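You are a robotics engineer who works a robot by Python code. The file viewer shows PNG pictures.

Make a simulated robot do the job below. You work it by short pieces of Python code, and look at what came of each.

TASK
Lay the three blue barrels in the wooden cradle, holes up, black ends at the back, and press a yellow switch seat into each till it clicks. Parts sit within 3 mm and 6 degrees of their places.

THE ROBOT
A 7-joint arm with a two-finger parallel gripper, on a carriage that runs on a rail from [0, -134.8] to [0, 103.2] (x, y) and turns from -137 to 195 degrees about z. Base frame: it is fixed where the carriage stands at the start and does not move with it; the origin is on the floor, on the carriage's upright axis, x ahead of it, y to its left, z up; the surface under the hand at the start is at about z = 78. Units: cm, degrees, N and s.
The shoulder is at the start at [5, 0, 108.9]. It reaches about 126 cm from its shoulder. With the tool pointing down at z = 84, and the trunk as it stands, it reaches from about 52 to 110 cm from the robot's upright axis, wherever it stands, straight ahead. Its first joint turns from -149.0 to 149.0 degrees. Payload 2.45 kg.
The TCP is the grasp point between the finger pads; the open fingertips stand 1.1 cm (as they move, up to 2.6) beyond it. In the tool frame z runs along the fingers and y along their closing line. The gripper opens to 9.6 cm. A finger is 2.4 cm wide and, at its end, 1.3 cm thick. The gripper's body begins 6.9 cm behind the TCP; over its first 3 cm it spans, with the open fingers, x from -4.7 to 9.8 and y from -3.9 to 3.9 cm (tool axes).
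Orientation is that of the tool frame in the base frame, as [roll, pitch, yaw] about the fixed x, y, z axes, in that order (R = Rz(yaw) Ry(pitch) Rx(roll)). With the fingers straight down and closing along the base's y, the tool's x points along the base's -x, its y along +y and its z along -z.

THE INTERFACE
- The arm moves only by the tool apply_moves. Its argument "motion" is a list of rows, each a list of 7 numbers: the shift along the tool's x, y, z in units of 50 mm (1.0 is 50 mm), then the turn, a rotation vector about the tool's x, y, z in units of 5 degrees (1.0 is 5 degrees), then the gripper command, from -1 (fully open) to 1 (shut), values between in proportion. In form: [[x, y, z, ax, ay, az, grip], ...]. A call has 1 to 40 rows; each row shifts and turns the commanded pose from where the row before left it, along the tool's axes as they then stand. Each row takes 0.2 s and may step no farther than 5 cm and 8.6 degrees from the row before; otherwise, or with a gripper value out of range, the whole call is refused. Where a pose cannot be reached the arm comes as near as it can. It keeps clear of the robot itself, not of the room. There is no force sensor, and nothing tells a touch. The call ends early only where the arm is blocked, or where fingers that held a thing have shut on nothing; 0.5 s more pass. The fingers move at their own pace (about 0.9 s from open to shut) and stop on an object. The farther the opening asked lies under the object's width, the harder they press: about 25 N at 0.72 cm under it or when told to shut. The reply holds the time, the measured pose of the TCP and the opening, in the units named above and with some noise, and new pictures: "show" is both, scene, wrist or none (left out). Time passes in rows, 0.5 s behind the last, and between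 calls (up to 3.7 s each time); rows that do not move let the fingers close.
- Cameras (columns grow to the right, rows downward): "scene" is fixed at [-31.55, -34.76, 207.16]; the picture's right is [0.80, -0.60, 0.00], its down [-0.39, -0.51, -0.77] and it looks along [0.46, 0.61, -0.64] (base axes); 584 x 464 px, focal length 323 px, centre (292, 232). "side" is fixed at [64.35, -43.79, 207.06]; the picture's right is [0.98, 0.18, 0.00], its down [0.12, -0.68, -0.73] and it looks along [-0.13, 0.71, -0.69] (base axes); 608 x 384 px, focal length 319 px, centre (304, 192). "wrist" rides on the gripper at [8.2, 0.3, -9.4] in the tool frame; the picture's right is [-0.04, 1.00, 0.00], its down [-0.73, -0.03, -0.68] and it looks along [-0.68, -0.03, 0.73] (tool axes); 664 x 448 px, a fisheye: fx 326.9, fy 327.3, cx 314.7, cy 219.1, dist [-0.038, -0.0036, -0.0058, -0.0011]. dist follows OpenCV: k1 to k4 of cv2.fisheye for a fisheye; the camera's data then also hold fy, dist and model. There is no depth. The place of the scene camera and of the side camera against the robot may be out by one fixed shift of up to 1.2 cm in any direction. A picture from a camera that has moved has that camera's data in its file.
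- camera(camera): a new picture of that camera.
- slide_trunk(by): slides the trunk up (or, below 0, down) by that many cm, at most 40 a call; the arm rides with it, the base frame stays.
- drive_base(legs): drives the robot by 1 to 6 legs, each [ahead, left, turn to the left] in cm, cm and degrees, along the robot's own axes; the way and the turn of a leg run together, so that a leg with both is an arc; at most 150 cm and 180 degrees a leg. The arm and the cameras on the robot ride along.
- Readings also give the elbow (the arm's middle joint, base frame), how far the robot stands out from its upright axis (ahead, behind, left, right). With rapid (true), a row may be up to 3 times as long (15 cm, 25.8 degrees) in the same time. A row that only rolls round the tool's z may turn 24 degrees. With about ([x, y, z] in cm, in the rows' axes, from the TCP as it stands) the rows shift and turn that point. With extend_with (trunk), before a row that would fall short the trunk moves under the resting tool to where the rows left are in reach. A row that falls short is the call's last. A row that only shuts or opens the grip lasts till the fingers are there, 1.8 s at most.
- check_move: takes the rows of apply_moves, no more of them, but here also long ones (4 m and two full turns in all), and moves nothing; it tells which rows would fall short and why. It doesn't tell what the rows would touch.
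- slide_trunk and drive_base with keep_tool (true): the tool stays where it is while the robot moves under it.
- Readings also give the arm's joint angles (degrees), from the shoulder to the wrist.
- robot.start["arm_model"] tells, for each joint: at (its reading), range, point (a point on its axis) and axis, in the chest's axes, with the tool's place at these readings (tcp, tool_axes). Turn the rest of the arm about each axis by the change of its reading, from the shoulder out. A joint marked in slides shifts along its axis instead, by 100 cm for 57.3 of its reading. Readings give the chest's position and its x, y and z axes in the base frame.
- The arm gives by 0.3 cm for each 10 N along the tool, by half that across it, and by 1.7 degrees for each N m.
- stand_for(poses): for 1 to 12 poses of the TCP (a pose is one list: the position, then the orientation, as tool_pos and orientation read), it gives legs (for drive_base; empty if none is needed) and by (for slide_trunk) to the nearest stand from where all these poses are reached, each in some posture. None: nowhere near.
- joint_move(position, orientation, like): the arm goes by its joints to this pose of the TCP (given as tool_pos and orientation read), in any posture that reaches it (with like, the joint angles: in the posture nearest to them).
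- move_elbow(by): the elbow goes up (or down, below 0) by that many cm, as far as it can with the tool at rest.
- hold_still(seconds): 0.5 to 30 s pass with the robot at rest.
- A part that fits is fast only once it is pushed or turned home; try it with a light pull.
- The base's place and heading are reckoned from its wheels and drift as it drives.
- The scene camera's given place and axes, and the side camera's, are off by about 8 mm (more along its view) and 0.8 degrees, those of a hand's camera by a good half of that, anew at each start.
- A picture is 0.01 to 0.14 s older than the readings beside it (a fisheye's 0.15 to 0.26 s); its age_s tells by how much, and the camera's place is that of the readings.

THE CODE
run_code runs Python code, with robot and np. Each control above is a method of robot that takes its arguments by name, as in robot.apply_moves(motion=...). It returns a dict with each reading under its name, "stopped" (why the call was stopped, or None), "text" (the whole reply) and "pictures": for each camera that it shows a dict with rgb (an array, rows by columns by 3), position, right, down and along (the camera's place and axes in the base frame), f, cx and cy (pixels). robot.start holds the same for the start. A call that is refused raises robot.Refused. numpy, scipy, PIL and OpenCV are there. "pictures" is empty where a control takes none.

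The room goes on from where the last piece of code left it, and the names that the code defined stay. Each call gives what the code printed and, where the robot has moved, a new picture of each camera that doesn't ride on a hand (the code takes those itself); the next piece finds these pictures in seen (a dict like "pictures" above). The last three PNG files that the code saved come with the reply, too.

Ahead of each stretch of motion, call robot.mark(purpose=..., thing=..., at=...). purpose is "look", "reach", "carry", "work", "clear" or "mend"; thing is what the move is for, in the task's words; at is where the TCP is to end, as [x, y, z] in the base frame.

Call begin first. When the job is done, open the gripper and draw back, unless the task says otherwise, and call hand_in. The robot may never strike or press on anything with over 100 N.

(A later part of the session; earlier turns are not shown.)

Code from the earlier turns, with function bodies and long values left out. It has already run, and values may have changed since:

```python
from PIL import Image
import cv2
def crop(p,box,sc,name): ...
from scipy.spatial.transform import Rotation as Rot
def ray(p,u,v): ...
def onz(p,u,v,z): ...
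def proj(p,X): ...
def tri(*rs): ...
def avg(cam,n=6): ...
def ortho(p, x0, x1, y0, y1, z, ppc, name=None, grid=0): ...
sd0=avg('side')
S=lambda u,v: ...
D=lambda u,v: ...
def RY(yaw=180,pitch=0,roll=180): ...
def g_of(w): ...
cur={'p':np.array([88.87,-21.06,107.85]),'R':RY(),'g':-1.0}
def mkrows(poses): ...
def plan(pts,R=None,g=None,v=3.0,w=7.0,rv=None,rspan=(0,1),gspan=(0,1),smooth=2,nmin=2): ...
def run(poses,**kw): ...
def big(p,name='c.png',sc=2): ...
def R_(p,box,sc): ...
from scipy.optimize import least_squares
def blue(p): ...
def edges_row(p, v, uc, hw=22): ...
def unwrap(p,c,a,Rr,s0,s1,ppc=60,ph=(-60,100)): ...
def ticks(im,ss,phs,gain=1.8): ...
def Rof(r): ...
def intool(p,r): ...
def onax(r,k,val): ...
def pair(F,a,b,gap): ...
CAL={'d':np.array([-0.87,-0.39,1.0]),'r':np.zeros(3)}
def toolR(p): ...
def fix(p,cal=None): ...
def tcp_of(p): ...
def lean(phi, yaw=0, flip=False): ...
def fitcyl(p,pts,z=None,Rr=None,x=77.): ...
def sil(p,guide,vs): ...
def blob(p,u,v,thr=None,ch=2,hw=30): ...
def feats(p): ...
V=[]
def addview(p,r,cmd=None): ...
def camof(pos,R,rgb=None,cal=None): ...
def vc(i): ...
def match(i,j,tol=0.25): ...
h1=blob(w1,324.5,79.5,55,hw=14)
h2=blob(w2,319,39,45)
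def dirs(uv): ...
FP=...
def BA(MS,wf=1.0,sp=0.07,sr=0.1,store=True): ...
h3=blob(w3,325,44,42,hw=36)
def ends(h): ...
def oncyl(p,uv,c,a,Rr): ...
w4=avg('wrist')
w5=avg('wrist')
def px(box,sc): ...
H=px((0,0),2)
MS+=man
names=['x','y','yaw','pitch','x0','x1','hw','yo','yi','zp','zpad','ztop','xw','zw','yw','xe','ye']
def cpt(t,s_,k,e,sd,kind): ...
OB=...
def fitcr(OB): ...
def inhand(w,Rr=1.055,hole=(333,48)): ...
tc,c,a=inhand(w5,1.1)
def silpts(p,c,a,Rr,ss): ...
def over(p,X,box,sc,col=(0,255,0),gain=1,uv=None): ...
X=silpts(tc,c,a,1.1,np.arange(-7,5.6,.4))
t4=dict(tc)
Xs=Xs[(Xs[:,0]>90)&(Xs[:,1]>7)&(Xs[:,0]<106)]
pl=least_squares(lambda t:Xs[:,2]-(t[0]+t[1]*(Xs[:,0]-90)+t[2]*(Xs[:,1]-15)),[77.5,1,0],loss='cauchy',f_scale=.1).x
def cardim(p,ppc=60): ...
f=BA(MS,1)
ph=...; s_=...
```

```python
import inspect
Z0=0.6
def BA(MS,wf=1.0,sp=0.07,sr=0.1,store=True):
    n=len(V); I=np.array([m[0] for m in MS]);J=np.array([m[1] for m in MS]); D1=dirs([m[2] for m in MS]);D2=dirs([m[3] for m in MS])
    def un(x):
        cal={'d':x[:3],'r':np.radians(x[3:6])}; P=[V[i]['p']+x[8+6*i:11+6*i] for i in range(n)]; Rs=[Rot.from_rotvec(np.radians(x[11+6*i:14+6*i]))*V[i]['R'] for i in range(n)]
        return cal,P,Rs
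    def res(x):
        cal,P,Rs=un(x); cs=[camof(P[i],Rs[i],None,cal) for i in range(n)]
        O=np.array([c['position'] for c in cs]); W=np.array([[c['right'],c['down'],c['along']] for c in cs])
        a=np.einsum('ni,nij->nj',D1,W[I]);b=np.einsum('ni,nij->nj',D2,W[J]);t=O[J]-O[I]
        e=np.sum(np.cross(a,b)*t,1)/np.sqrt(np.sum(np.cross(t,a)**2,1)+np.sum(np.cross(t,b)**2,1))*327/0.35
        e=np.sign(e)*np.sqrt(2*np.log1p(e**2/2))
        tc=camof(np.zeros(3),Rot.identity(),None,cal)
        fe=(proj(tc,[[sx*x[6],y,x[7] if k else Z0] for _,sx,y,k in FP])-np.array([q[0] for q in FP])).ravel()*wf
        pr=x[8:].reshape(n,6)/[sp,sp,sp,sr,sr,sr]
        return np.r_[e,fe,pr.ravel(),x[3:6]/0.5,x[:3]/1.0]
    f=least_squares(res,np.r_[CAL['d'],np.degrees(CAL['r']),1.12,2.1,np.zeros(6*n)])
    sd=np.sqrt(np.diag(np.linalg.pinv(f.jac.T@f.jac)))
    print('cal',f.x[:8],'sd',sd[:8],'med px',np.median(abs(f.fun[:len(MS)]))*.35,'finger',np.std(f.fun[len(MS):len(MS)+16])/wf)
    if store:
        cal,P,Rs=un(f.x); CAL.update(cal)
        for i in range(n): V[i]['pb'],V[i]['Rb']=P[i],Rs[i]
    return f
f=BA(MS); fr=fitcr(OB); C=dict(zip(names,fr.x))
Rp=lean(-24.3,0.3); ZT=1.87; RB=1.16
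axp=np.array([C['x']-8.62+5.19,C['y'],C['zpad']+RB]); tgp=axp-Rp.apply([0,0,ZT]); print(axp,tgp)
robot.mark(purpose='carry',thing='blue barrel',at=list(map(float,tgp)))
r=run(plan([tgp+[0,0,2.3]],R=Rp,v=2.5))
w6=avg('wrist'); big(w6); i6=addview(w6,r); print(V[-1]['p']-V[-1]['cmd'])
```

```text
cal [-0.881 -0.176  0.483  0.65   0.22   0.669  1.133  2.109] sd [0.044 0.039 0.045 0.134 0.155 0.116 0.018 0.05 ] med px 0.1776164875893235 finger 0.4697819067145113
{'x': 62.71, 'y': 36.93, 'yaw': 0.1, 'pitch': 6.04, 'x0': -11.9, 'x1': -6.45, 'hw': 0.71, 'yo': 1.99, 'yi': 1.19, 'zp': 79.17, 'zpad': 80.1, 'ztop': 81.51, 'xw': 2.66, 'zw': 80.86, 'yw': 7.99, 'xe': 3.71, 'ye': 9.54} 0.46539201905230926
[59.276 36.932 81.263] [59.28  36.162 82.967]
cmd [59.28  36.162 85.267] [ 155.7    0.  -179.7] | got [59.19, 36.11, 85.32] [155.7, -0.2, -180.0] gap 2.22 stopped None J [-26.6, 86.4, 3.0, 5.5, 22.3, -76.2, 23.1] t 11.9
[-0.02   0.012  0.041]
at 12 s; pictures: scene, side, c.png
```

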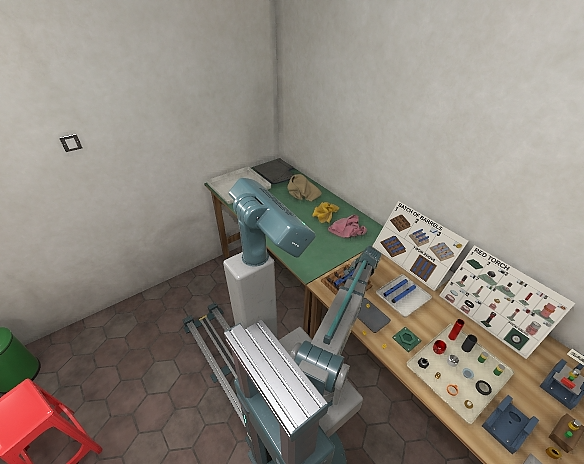

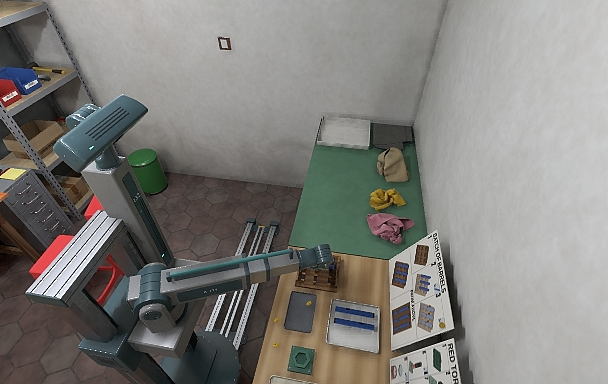

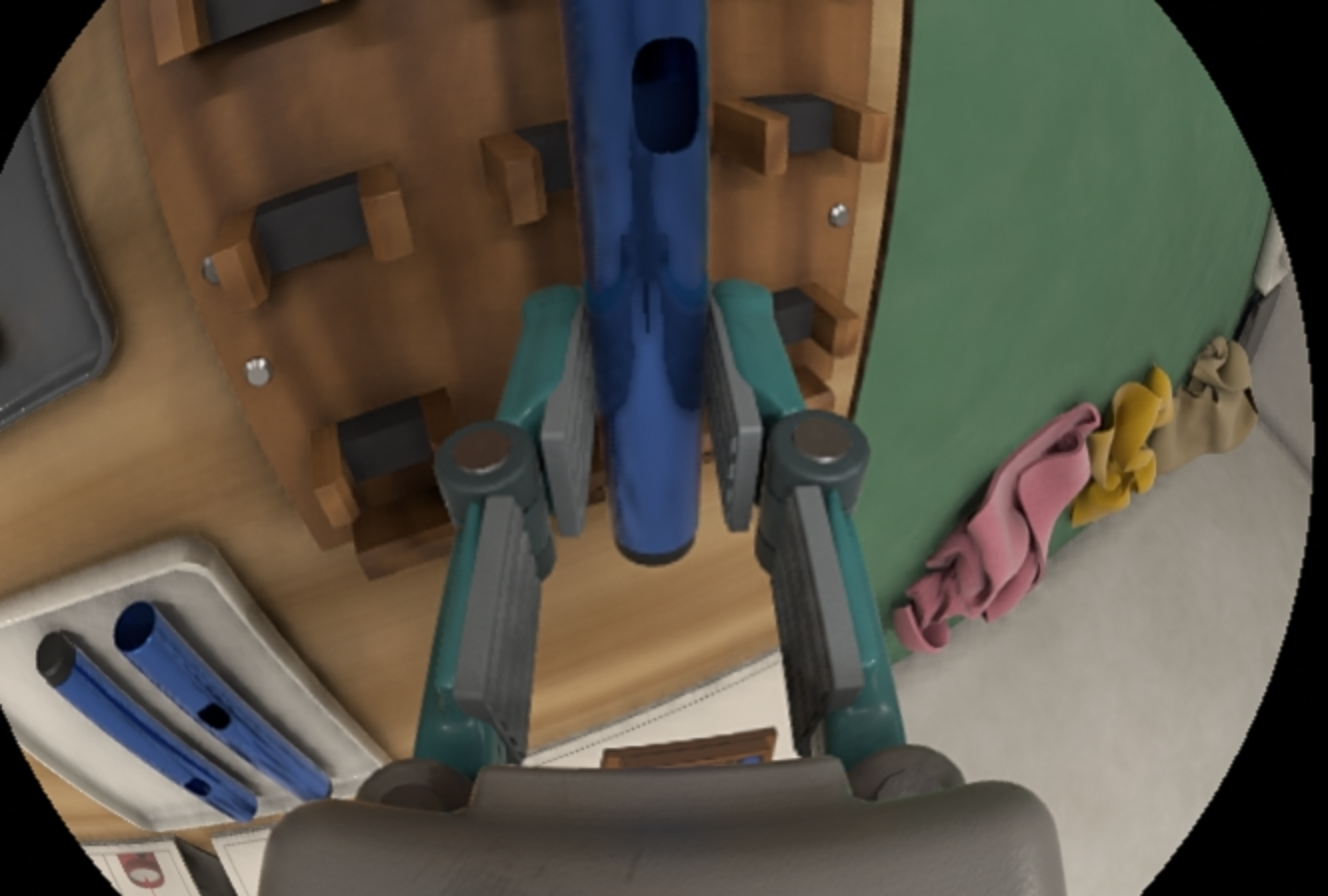

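```python
OB6=[(5,H(158,64),(-1,0,1,-1,'ot')),(5,H(209,254),(-1,1,-1,-1,'ot')),(5,H(238,313),(-1,1,1,-1,'ot')),(5,H(400,190),(-1,1,-1,1,'ot')),(5,H(414,253),(-1,1,1,1,'ot')),(5,H(256,206),(-1,1,-1,-1,'pb')),(5,H(356,171),(-1,1,-1,1,'pb')),(5,H(369,242),(-1,1,1,1,'pt')),(5,H(501,163),(0,1,-1,-1,'ot')),(5,H(513,226),(0,1,1,-1,'ot')),(5,H(480,138),(0,1,-1,-1,'ob')),(5,H(315,490),(-1,2,-1,-1,'ot')),(5,H(335,529),(-1,2,1,-1,'ot')),(5,H(336,422),(-1,2,-1,-1,'pb')),(5,H(417,396),(-1,2,-1,1,'pb')),(5,H(321,550),(0,0,0,-1,'plate')),(5,H(369,580),(0,0,0,-1,'wallo')),(5,H(767,121),(1,1,-1,-1,'ot')),(5,H(765,175),(1,1,1,-1,'ot')),(5,H(888,112),(1,1,-1,1,'ot')),(5,H(883,161),(1,1,1,1,'ot')),(5,H(833,148),(1,1,1,1,'pt')),(5,H(859,318),(1,2,-1,1,'ot')),(5,H(852,353),(1,2,1,1,'ot')),(5,H(834,393),(0,0,0,1,'wall'))]
for o in OB6:
    for q in OB:
        if q[2]==o[2]: MS.append((q[0],5,q[1],o[1]))
for i in(1,4): MS+=[q for q in match(i,5,0.15) if i==4 or tri(ray(vc(i),*q[2]),ray(vc(5),*q[3]))[0][0]>88]
OB+=OB6; f=BA(MS); fr=fitcr(OB); C=dict(zip(names,fr.x))
v=V[5]; print(v['pb']-v['cmd'],v['Rb'].as_euler('xyz',degrees=True))
tc,c,a=inhand(w6,RB/1.027); s_,ph=oncyl(tc,blob(w4,333,48,40,hw=38),c,a,RB); print(s_.min(),s_.max(),ph.min(),ph.max())
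W=v['Rb']*RY().inv(); print('axis',v['pb']+W.apply(c),W.apply(a),'hole',v['pb']+W.apply(c+a*(s_.min()+s_.max())/2),'want',C['x']-8.62)
```

```text
cal [-0.882 -0.171  0.482  0.654  0.227  0.702  1.133  2.109] sd [0.042 0.039 0.044 0.128 0.14  0.111 0.018 0.05 ] med px 0.18420086466755703 finger 0.45600797507138763
{'x': 62.82, 'y': 37.02, 'yaw': -0.01, 'pitch': 6.07, 'x0': -11.94, 'x1': -6.46, 'hw': 0.7, 'yo': 1.98, 'yi': 1.2, 'zp': 78.96, 'zpad': 79.97, 'ztop': 81.3, 'xw': 2.65, 'zw': 80.71, 'yw': 8.0, 'xe': 3.69, 'ye': 9.53} 0.8057518849484885
[-0.067  0.009  0.036] [ 155.768   -0.245 -179.955]
axis [ 0.     0.023 -2.124] yaw,pitch [-0.266 -1.1  ] 0.03787164062470834
-6.116531437902355 -4.224312689772695 -4.183247889334639 53.05886951835698
axis [59.204 37.064 83.376] [ 1.     0.004 -0.024] hole [54.034 37.041 83.498] want 54.19754992616777
at 12 s; pictures: a.png
```

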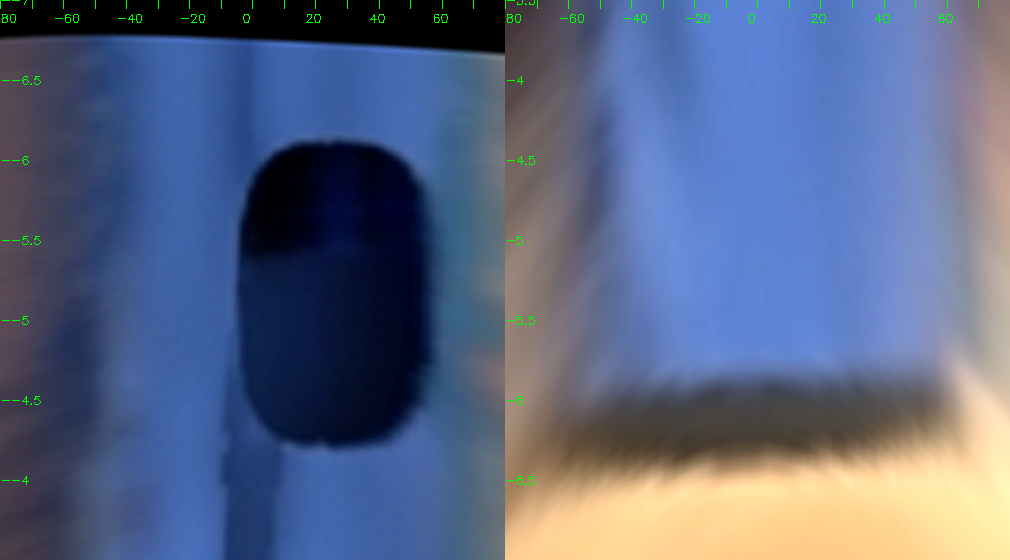

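```python
tgp=np.array([59.39,36.19,82.87])
r=run(plan([tgp+[0,0,1.4],tgp],v=0.9))
w7=avg('wrist'); big(w7); print(tcp_of(w7))
```

```text
cmd [59.39 36.19 82.87] [ 155.7    0.  -179.7] | got [59.34, 36.08, 82.95] [155.7, -0.2, 179.9] gap 0.53 stopped None J [-26.5, 84.1, 3.1, 5.6, 22.6, -74.2, 22.2] t 13.0
[59.489 36.278 82.858]
at 13 s; pictures: scene, side, c.png
```

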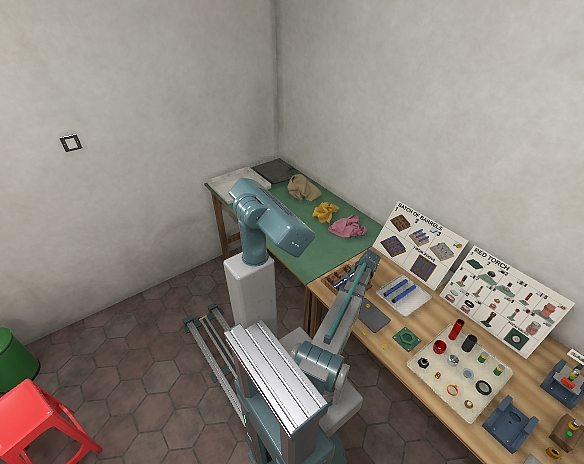

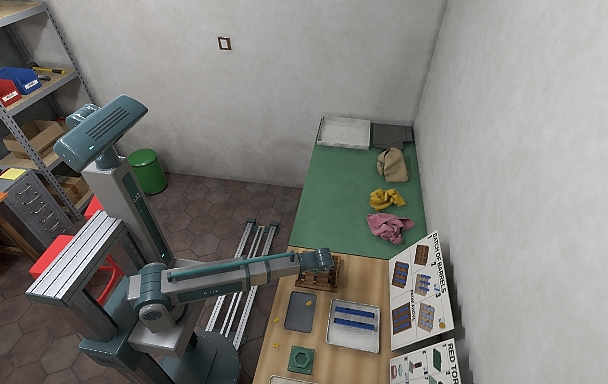

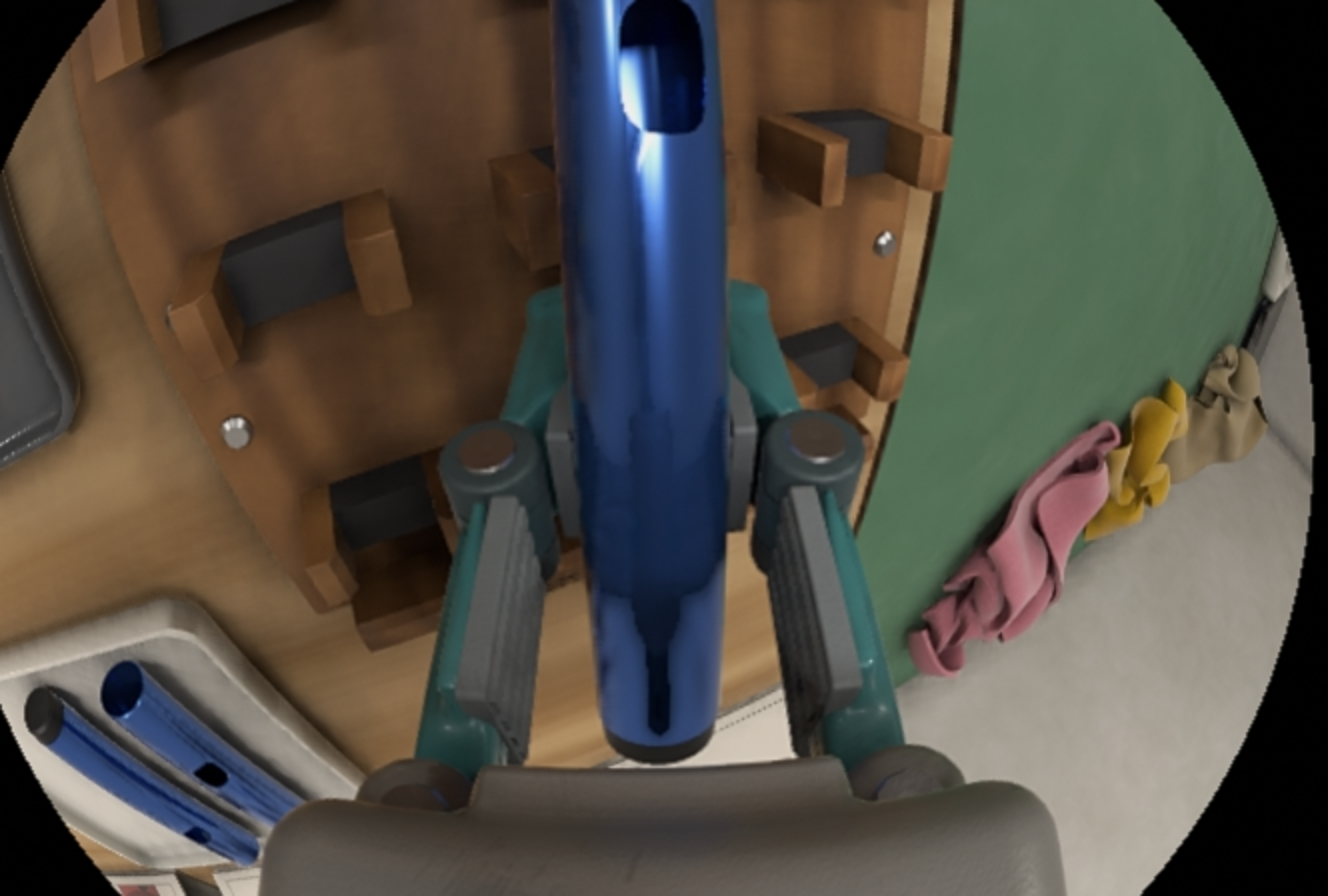

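```python
print(r['text'])
w8=avg('wrist',3); big(w8); sd=avg('side',3); sc=avg('scene',3)
crop(sd,(240,200,460,384),5,'a.png'); crop(sc,(290,200,510,384),5,'b.png')
```

```text
time: 13.0
tool_pos: [59.34, 36.08, 82.95]
orientation: [155.7, -0.2, 179.9]
finger_gap: 0.53
joint angles: [-26.5, 84.1, 3.1, 5.6, 22.6, -74.2, 22.2]
elbow: [50.4, 22.67, 103.5]
joints allow a turn about the tool's z of: [150.0, -190.0]
trunk travel left (down, up): [-59.4, 11.6]
robot x, y, heading: [0.18, -0.14, 0.2]
stands out: [64.3, 21.8, 124.2, 155.8]
chest position: [-0.08, 0.04, 108.9]
chest axes: [[1.0, 0.0, -0.0001], [0.0, 1.0, 0.0], [0.0001, 0.0, 1.0]]
at 13 s; pictures: c.png, a.png, b.png
```

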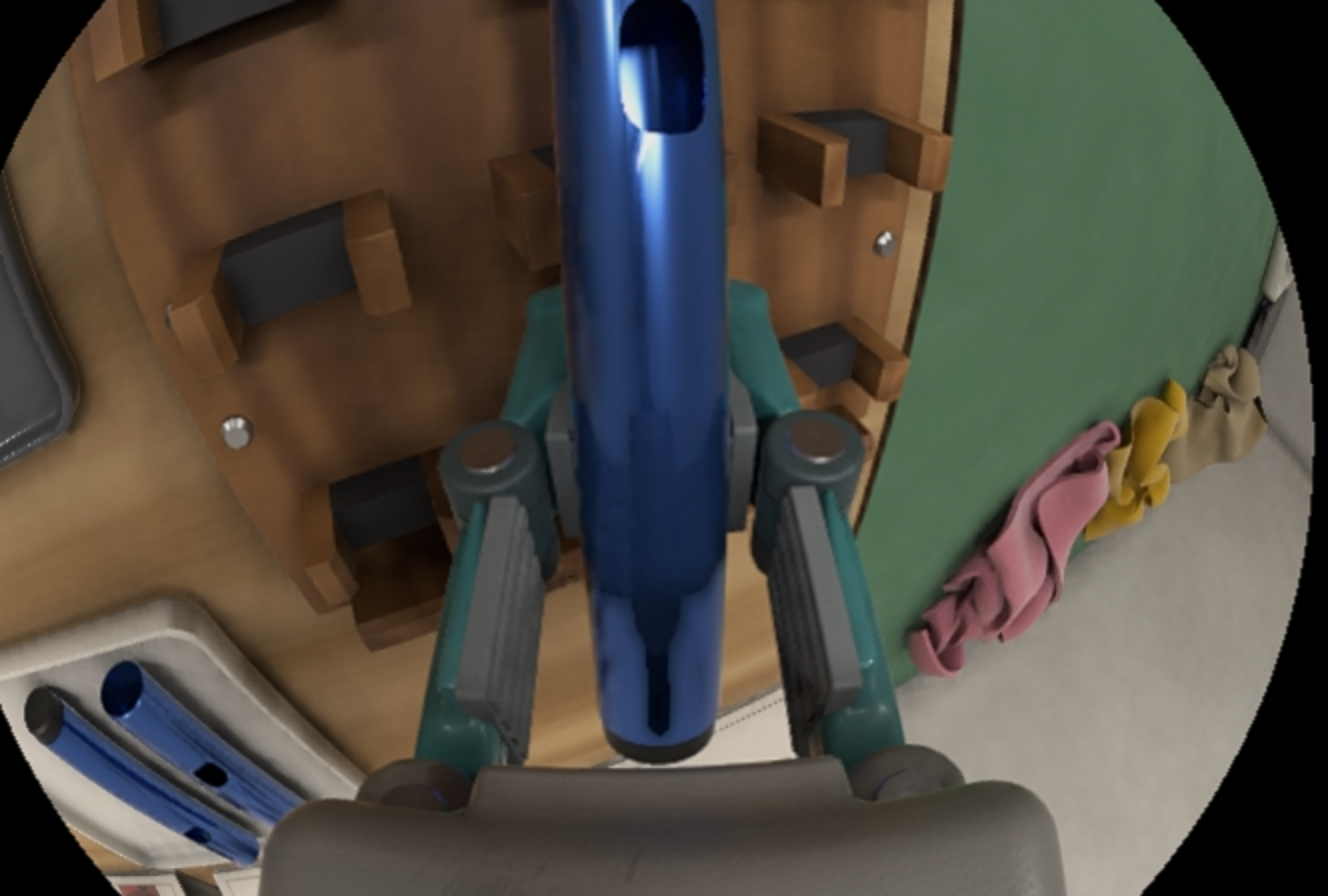

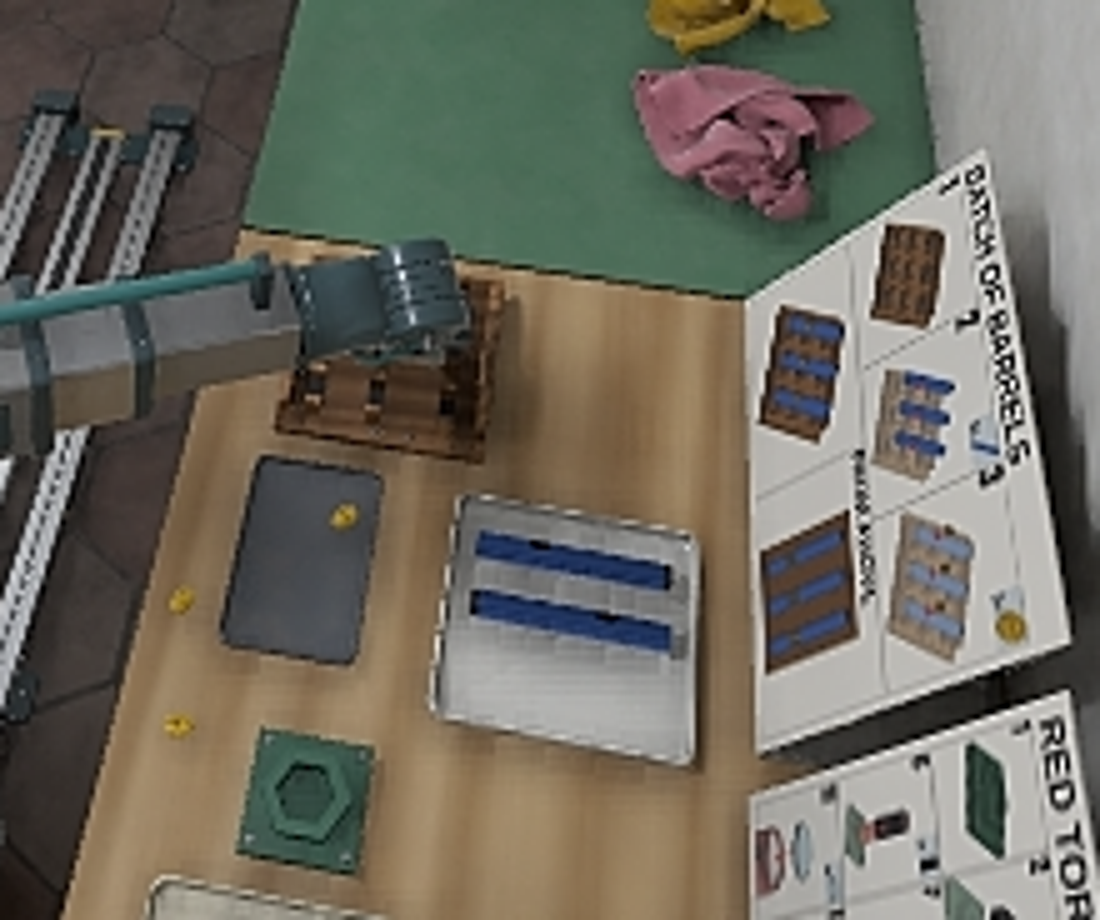

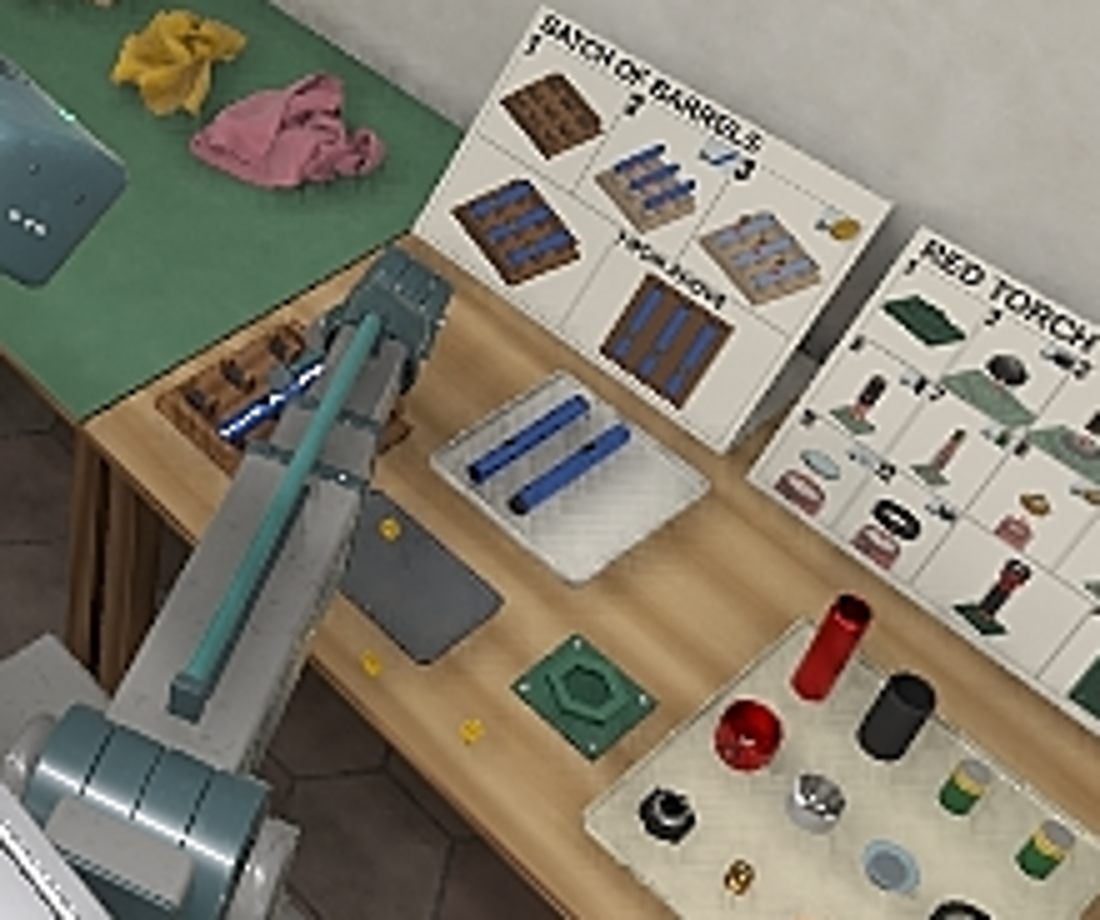

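```python
print([robot.camera(camera='wrist')['pictures']['wrist']['age_s'] for i in range(3)], sc['age_s'])
crop(sc,(320,255,370,305),16,'a.png')
r=robot.hold_still(seconds=0.5); print(r['text'])
w8=avg('wrist',3); big(w8); sc=avg('scene',3); crop(sc,(320,255,370,305),16,'b.png')
```

```text
[0.227, 0.227, 0.227] 0.08
time: 13.5
tool_pos: [59.34, 36.07, 82.93]
orientation: [155.7, -0.3, 179.9]
finger_gap: 0.5
joint angles: [-26.5, 84.1, 3.2, 5.6, 22.6, -74.2, 22.3]
elbow: [50.4, 22.67, 103.5]
trunk travel left (down, up): [-59.4, 11.6]
robot x, y, heading: [0.18, -0.14, 0.2]
stands out: [64.3, 21.9, 124.2, 155.8]
chest position: [-0.08, 0.04, 108.9]
chest axes: [[1.0, 0.0, -0.0001], [0.0, 1.0, 0.0], [0.0001, 0.0, 1.0]]
at 14 s; pictures: scene, side, a.png, c.png, b.png
```

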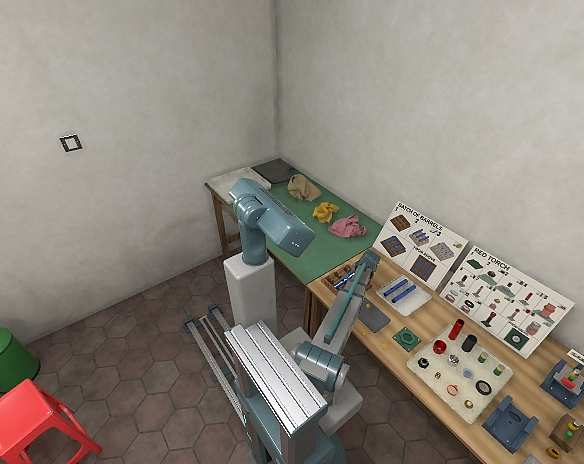

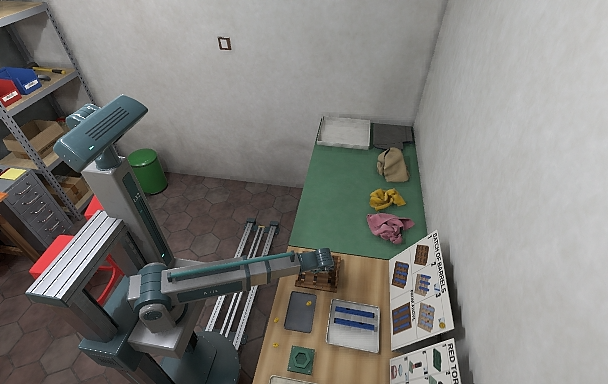

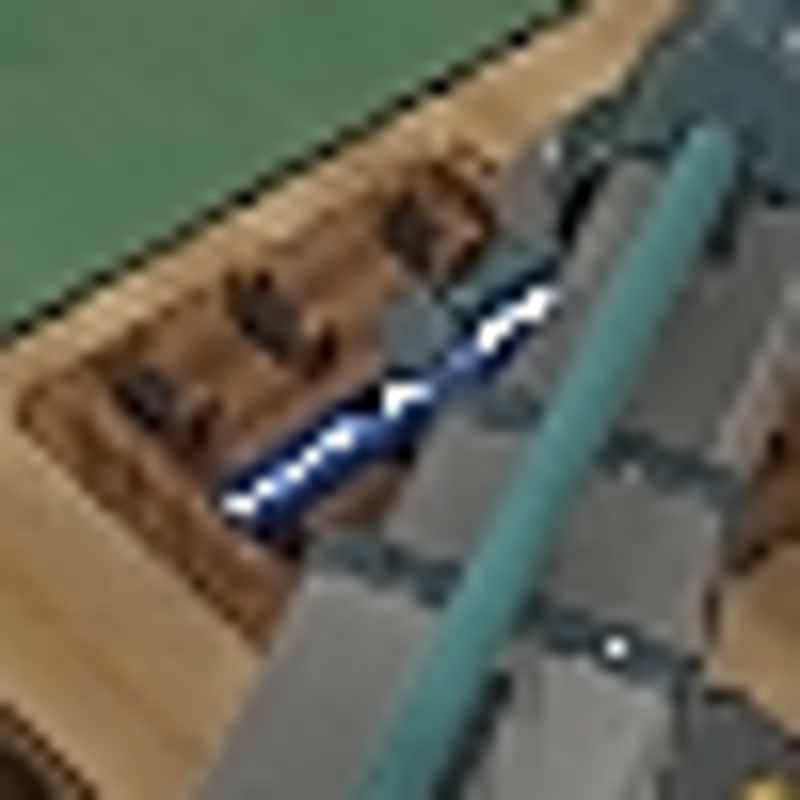

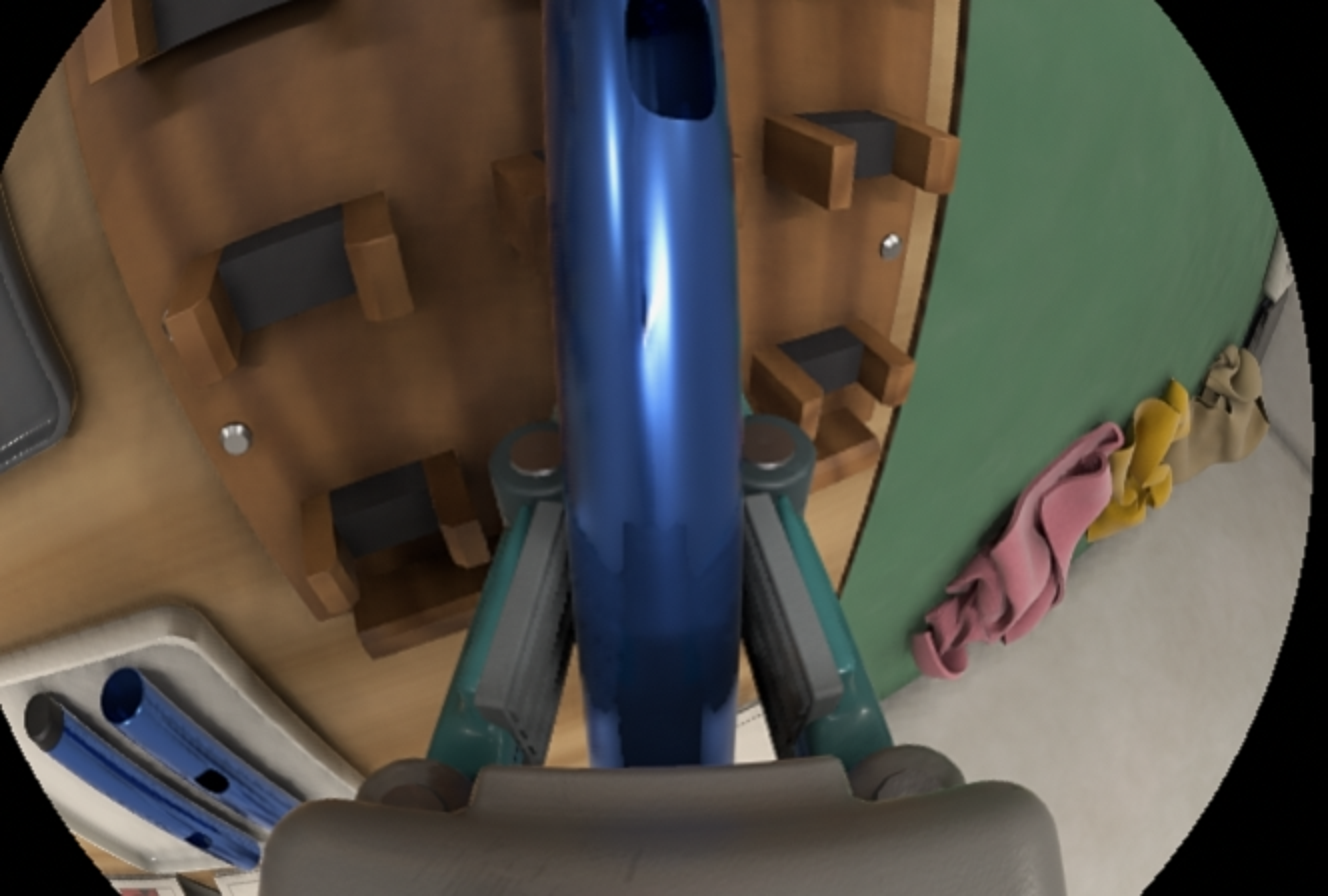

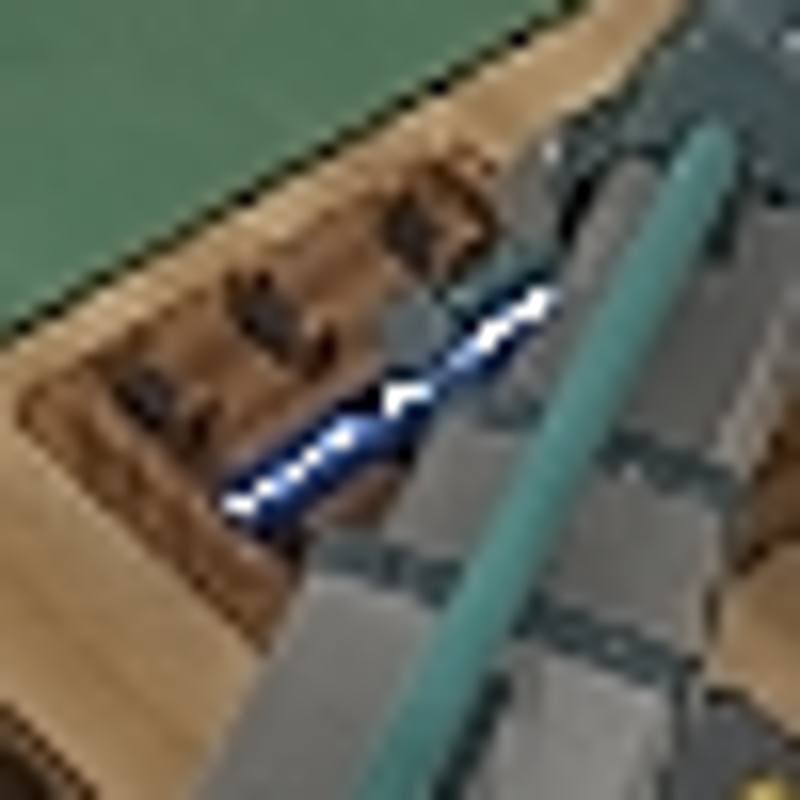

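```python
def fitfree(p,pts,Rr,x=59.,init=(36,84,0,0.3)):
    rs=[ray(p,u,v) for u,v,_ in pts]
    def res(t):
        c=np.array([x,t[0],t[1]]);a=np.array([1,t[2],t[3]])
        return [((O-c)@np.cross(a,d))/np.linalg.norm(np.cross(a,d))-q[2]*Rr for (O,d),q in zip(rs,pts)]
    ft=least_squares(res,init,loss='cauchy',f_scale=.02); ft=least_squares(res,least_squares(res,init).x,loss='cauchy',f_scale=.015); t=ft.x; a=np.array([1,t[2],t[3]])
    return np.array([x,t[0],t[1]]),a/np.linalg.norm(a),np.median(abs(ft.fun))
Rn=Rot.from_euler('xyz',[155.7,-0.2,179.95],degrees=True); pn=np.array([59.38,36.18,82.89])
ims=[]
for w,vs,hb in((w7,list(range(2,280,3))+list(range(600,720//2*2,3))[:0]+list(range(300,355,3)),(333,66.5)),(w8,list(range(2,205,3))+list(range(355,382,2)),(338,59.5))):
    p=camof(pn,Rn,w['rgb']); vs=[v for v in vs if not(w is w7 and 138<v<300)]
    pts=sil(w,[(295,0),(305,200),(312,380)],vs); c,a,e=fitfree(p,pts,RB/1.02)
    s_,ph=oncyl(p,np.array([hb]),c,a,RB); hc=c+a*(s_[0]-0.92)
    print('c',c,'a',a,np.degrees(np.arccos(a[0])),e,'hole',hc,'front',hc-5.25*a,'back',hc+10.95*a)
    print('  tool: c',Rn.inv().apply(c-pn),'a',Rn.inv().apply(a),'front',Rn.inv().apply(hc-5.25*a-pn))
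    ims.append(over(p,silpts(p,c,a,RB,np.arange(-8,6,.3)),(240,0,420,400),2.5))
    im,ss,phs=unwrap(p,c,a,RB,s_[0]-2,s_[0]+1,160,(-80,80))
Image.fromarray(np.hstack(ims)).save('a.png'); Image.fromarray(ticks(im,ss,phs,1.3)).save('b.png')
```

```text
c [59.    35.497 84.519] a [ 0.925 -0.162  0.342] 22.260111966183402 0.0071833468968448555 hole [53.867 36.395 82.62 ] front [49.009 37.246 80.822] back [64.001 34.622 86.37 ]
  tool: c [ 0.385  0.047 -1.765] a [-0.924 -0.005 -0.381] front [10.365  0.097  2.352]
c [59.    34.798 86.13 ] a [ 0.856 -0.212  0.471] 31.077167877293487 0.00751449696015527 hole [53.709 36.108 83.222] front [49.213 37.221 80.751] back [63.088 33.786 88.376]
  tool: c [ 0.39   0.073 -3.52 ] a [-0.855  0.002 -0.519] front [10.161  0.046  2.406]
at 14 s; pictures: a.png, b.png
```

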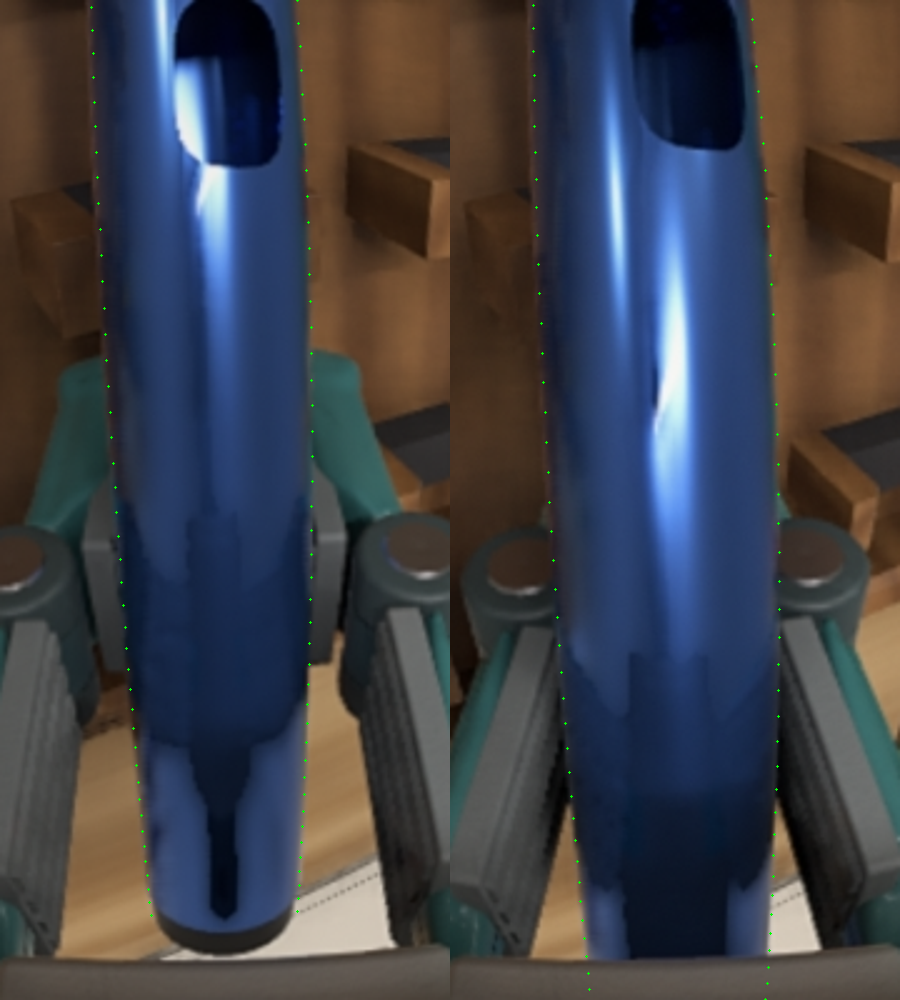

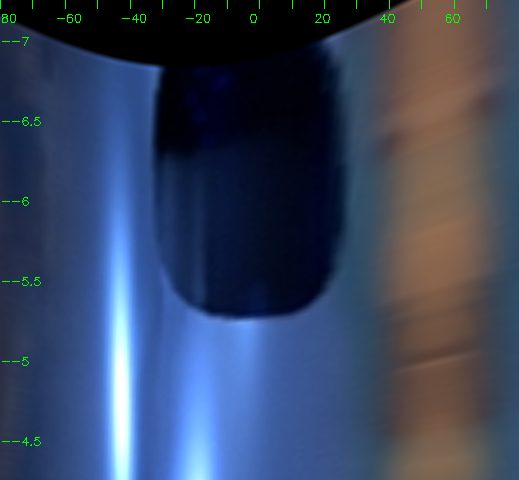

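```python
robot.mark(purpose='mend',thing='blue barrel',at=[59.4,37.0,82.0])
piv=np.array([59.39,37.02,81.13]); ps=[]; p0,R0=cur['p'].copy(),cur['R']
for s_ in(.15,.4,.65,.88,1):
    Q=Rot.from_euler('x',-24.3*s_,degrees=True); ps.append((piv+Q.apply(p0-piv)+[0,0,0.1*s_],Q*R0,1.0))
pe=ps[-1][0]; Rv=lean(0,0.1); print(pe)
for gp,dz in((0.6,0),(0.9,0),(1.3,0),(1.65,0),(2.0,-.1),(2.0,-.4),(2.0,-.8),(2.0,-1.1)): ps.append((pe+[-dz*.3,0,dz],Rv,g_of(gp)))
ps=ps[:5]+ps[7:]
r=run(ps)
w9=avg('wrist',3); big(w9); print(tcp_of(w9))
```

```text
[59.39  36.98  83.157]
cmd [59.72  36.98  82.057] [-180.     0.  -179.9] | got [59.72, 36.95, 82.12] [-179.8, 0.2, 179.9] gap 2.05 stopped None J [-34.1, 85.5, 4.6, 7.0, -0.3, -85.5, 34.2] t 16.3
[59.673 36.992 81.984]
at 16 s; pictures: scene, side, c.png
```

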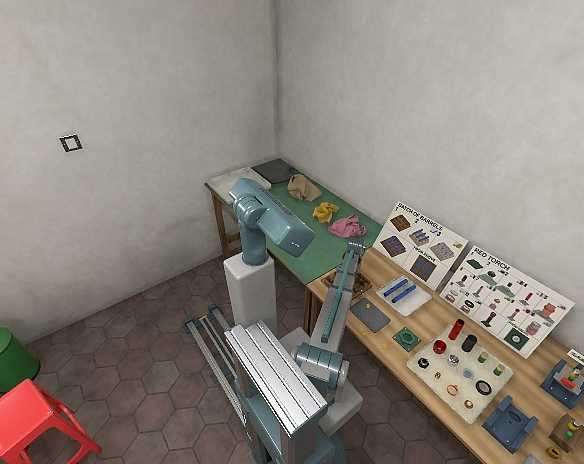

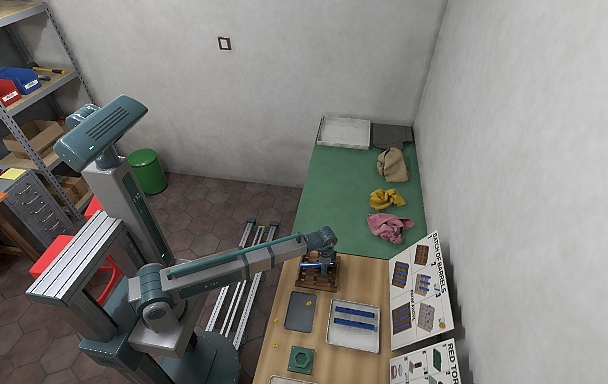

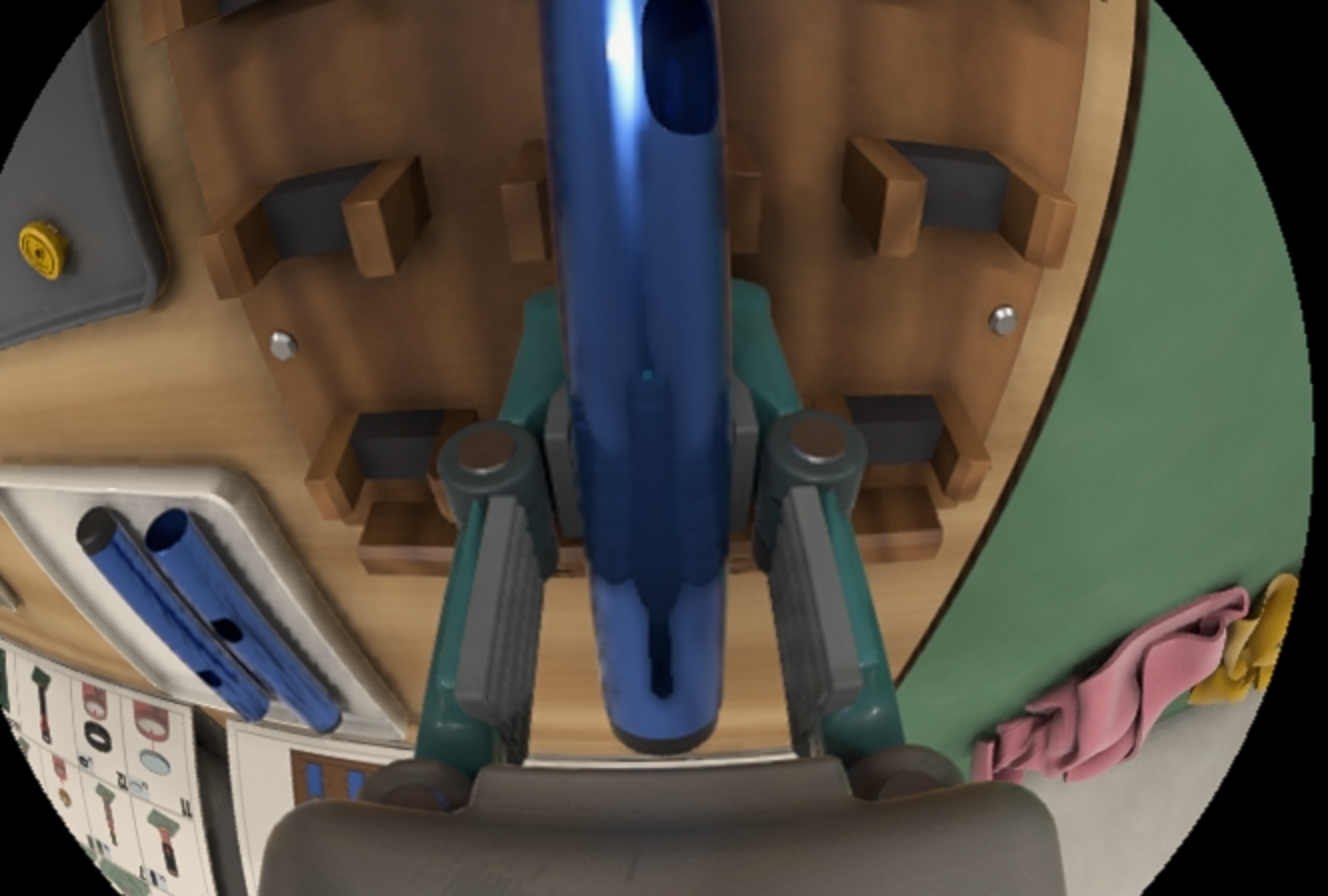

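```python
i9=addview(w9,r)
OB9=[(6,H(146,44),(-1,0,1,-1,'ot')),(6,H(199,240),(-1,1,-1,-1,'ot')),(6,H(219,300),(-1,1,1,-1,'ot')),(6,H(376,198),(-1,1,-1,1,'ot')),(6,H(395,275),(-1,1,1,1,'ot')),(6,H(419,154),(-1,1,-1,1,'ob')),(6,H(501,184),(0,1,-1,-1,'ot')),(6,H(512,263),(0,1,1,-1,'ot')),(6,H(760,171),(0,1,-1,1,'ot')),(6,H(758,251),(0,1,1,1,'ot')),(6,H(887,177),(1,1,-1,-1,'ot')),(6,H(878,255),(1,1,1,-1,'ot')),(6,H(848,137),(1,1,-1,-1,'ob')),(6,H(1076,204),(1,1,-1,1,'ot')),(6,H(1060,268),(1,1,1,1,'ot')),(6,H(305,483),(-1,2,-1,-1,'ot')),(6,H(324,519),(-1,2,1,-1,'ot')),(6,H(991,462),(1,2,-1,1,'ot')),(6,H(974,499),(1,2,1,1,'ot')),(6,H(358,545),(0,0,0,-1,'wall')),(6,H(942,529),(0,0,0,1,'wall')),(6,H(371,503),(0,0,0,-1,'wallb')),(6,H(925,486),(0,0,0,1,'wallb')),(6,H(1000,232),(1,1,1,1,'pt')),(6,H(278,258),(-1,1,1,-1,'pt'))]
for o in OB9:
    for q in OB:
        if q[2]==o[2]: MS.append((q[0],6,q[1],o[1]))
for i in(1,4,5): MS+=[q for q in match(i,6,0.15) if i>1 or tri(ray(vc(i),*q[2]),ray(vc(6),*q[3]))[0][0]>88]
OB+=OB9; f=BA(MS); fr=fitcr(OB); C=dict(zip(names,fr.x)); print([v['pb']-v['cmd'] for v in V[4:]])
p=vc(6); pts=sil(w9,[(295,0),(305,200),(312,380)],list(range(2,138,3))+list(range(300,355,3))); c,a,e=fitfree(p,pts,RB/1.02)
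s_,ph=oncyl(p,np.array([(346,67.2)]),c,a,RB); hc=c+a*(s_[0]-0.92)
print('c',c,'a',a,np.degrees(np.arccos(a[0])),e,'hole',hc,'front',hc-5.25*a,'back',hc+10.95*a)
Image.fromarray(ticks(*unwrap(p,c,a,RB,s_[0]-2,s_[0]+1,160,(-80,90)),1.3)).save('b.png')
crop(w9,(0,100,50,150),16,'a.png')
```

```text
cal [-0.861 -0.187  0.482  0.606  0.141  0.639  1.135  2.104] sd [0.041 0.036 0.044 0.118 0.135 0.101 0.018 0.05 ] med px 0.1886945962461689 finger 0.4683405634544552
{'x': 62.74, 'y': 36.9, 'yaw': -0.02, 'pitch': 6.01, 'x0': -11.85, 'x1': -6.41, 'hw': 0.69, 'yo': 1.96, 'yi': 1.19, 'zp': 79.16, 'zpad': 80.17, 'ztop': 81.51, 'xw': 2.64, 'zw': 80.81, 'yw': 7.97, 'xe': 3.73, 'ye': 9.47} 0.683390235149376
[array([ 0.046,  0.095, -0.074]), array([-0.073, -0.073,  0.135]), array([-0.046,  0.082, -0.069])]
code5:19: RuntimeWarning: divide by zero encountered in scalar divide
  out.append(us[k-1]+sg*(m-r[us[k-1]])/(r[us[k]]-r[us[k-1]]))
c [59.    37.099 83.876] a [0.944 0.015 0.329] 19.22349049082029 0.010250503982219494 hole [53.969 37.018 82.123] front [49.012 36.939 80.397] back [64.309 37.184 85.725]
at 16 s; pictures: b.png, a.png
```

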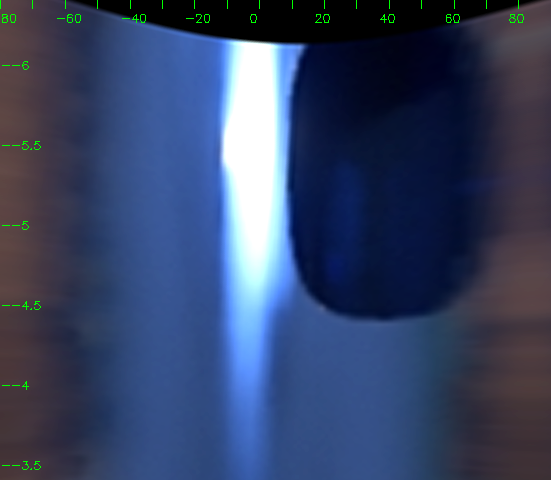

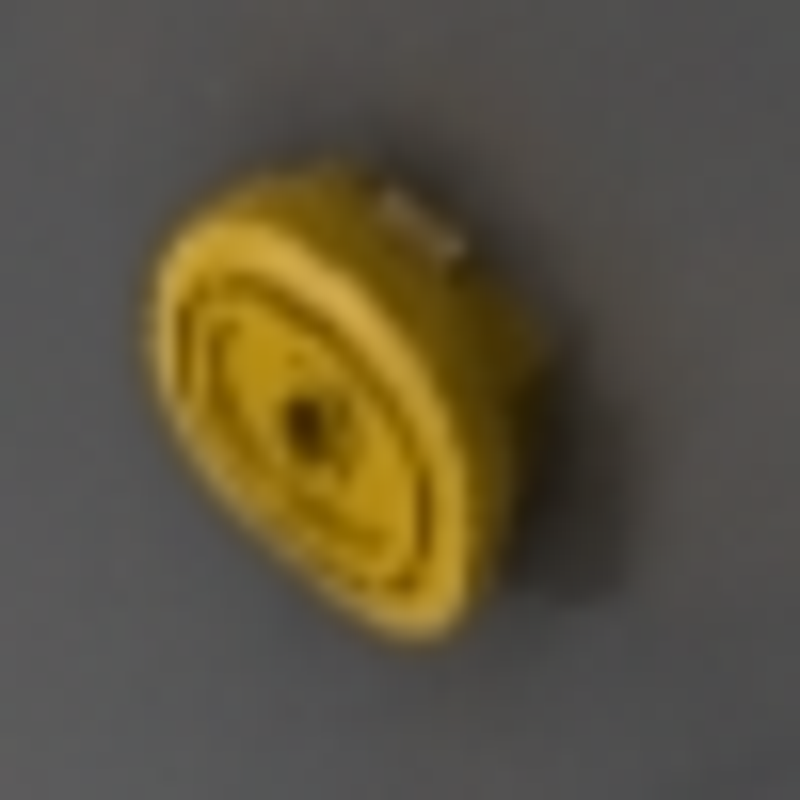

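```python
q=cur['p']+[-0.3,-0.08,0]
r=run([(q,Rv,g_of(2.0)),(q,Rv,g_of(2.0)),(q,Rv,g_of(2.35)),(q,Rv,g_of(2.35)),(q,Rv,g_of(2.75)),(q,Rv,g_of(2.75))])
w10=avg('wrist',3); big(w10); print(tcp_of(w10))
```

```text
cmd [59.42  36.9   82.057] [-180.     0.  -179.9] | got [59.47, 36.88, 82.2] [-179.8, 0.3, 179.9] gap 2.78 stopped None J [-34.1, 85.6, 4.5, 6.9, -0.2, -85.5, 34.2] t 17.6
[59.447 36.943 82.223]
at 18 s; pictures: scene, side, c.png
```

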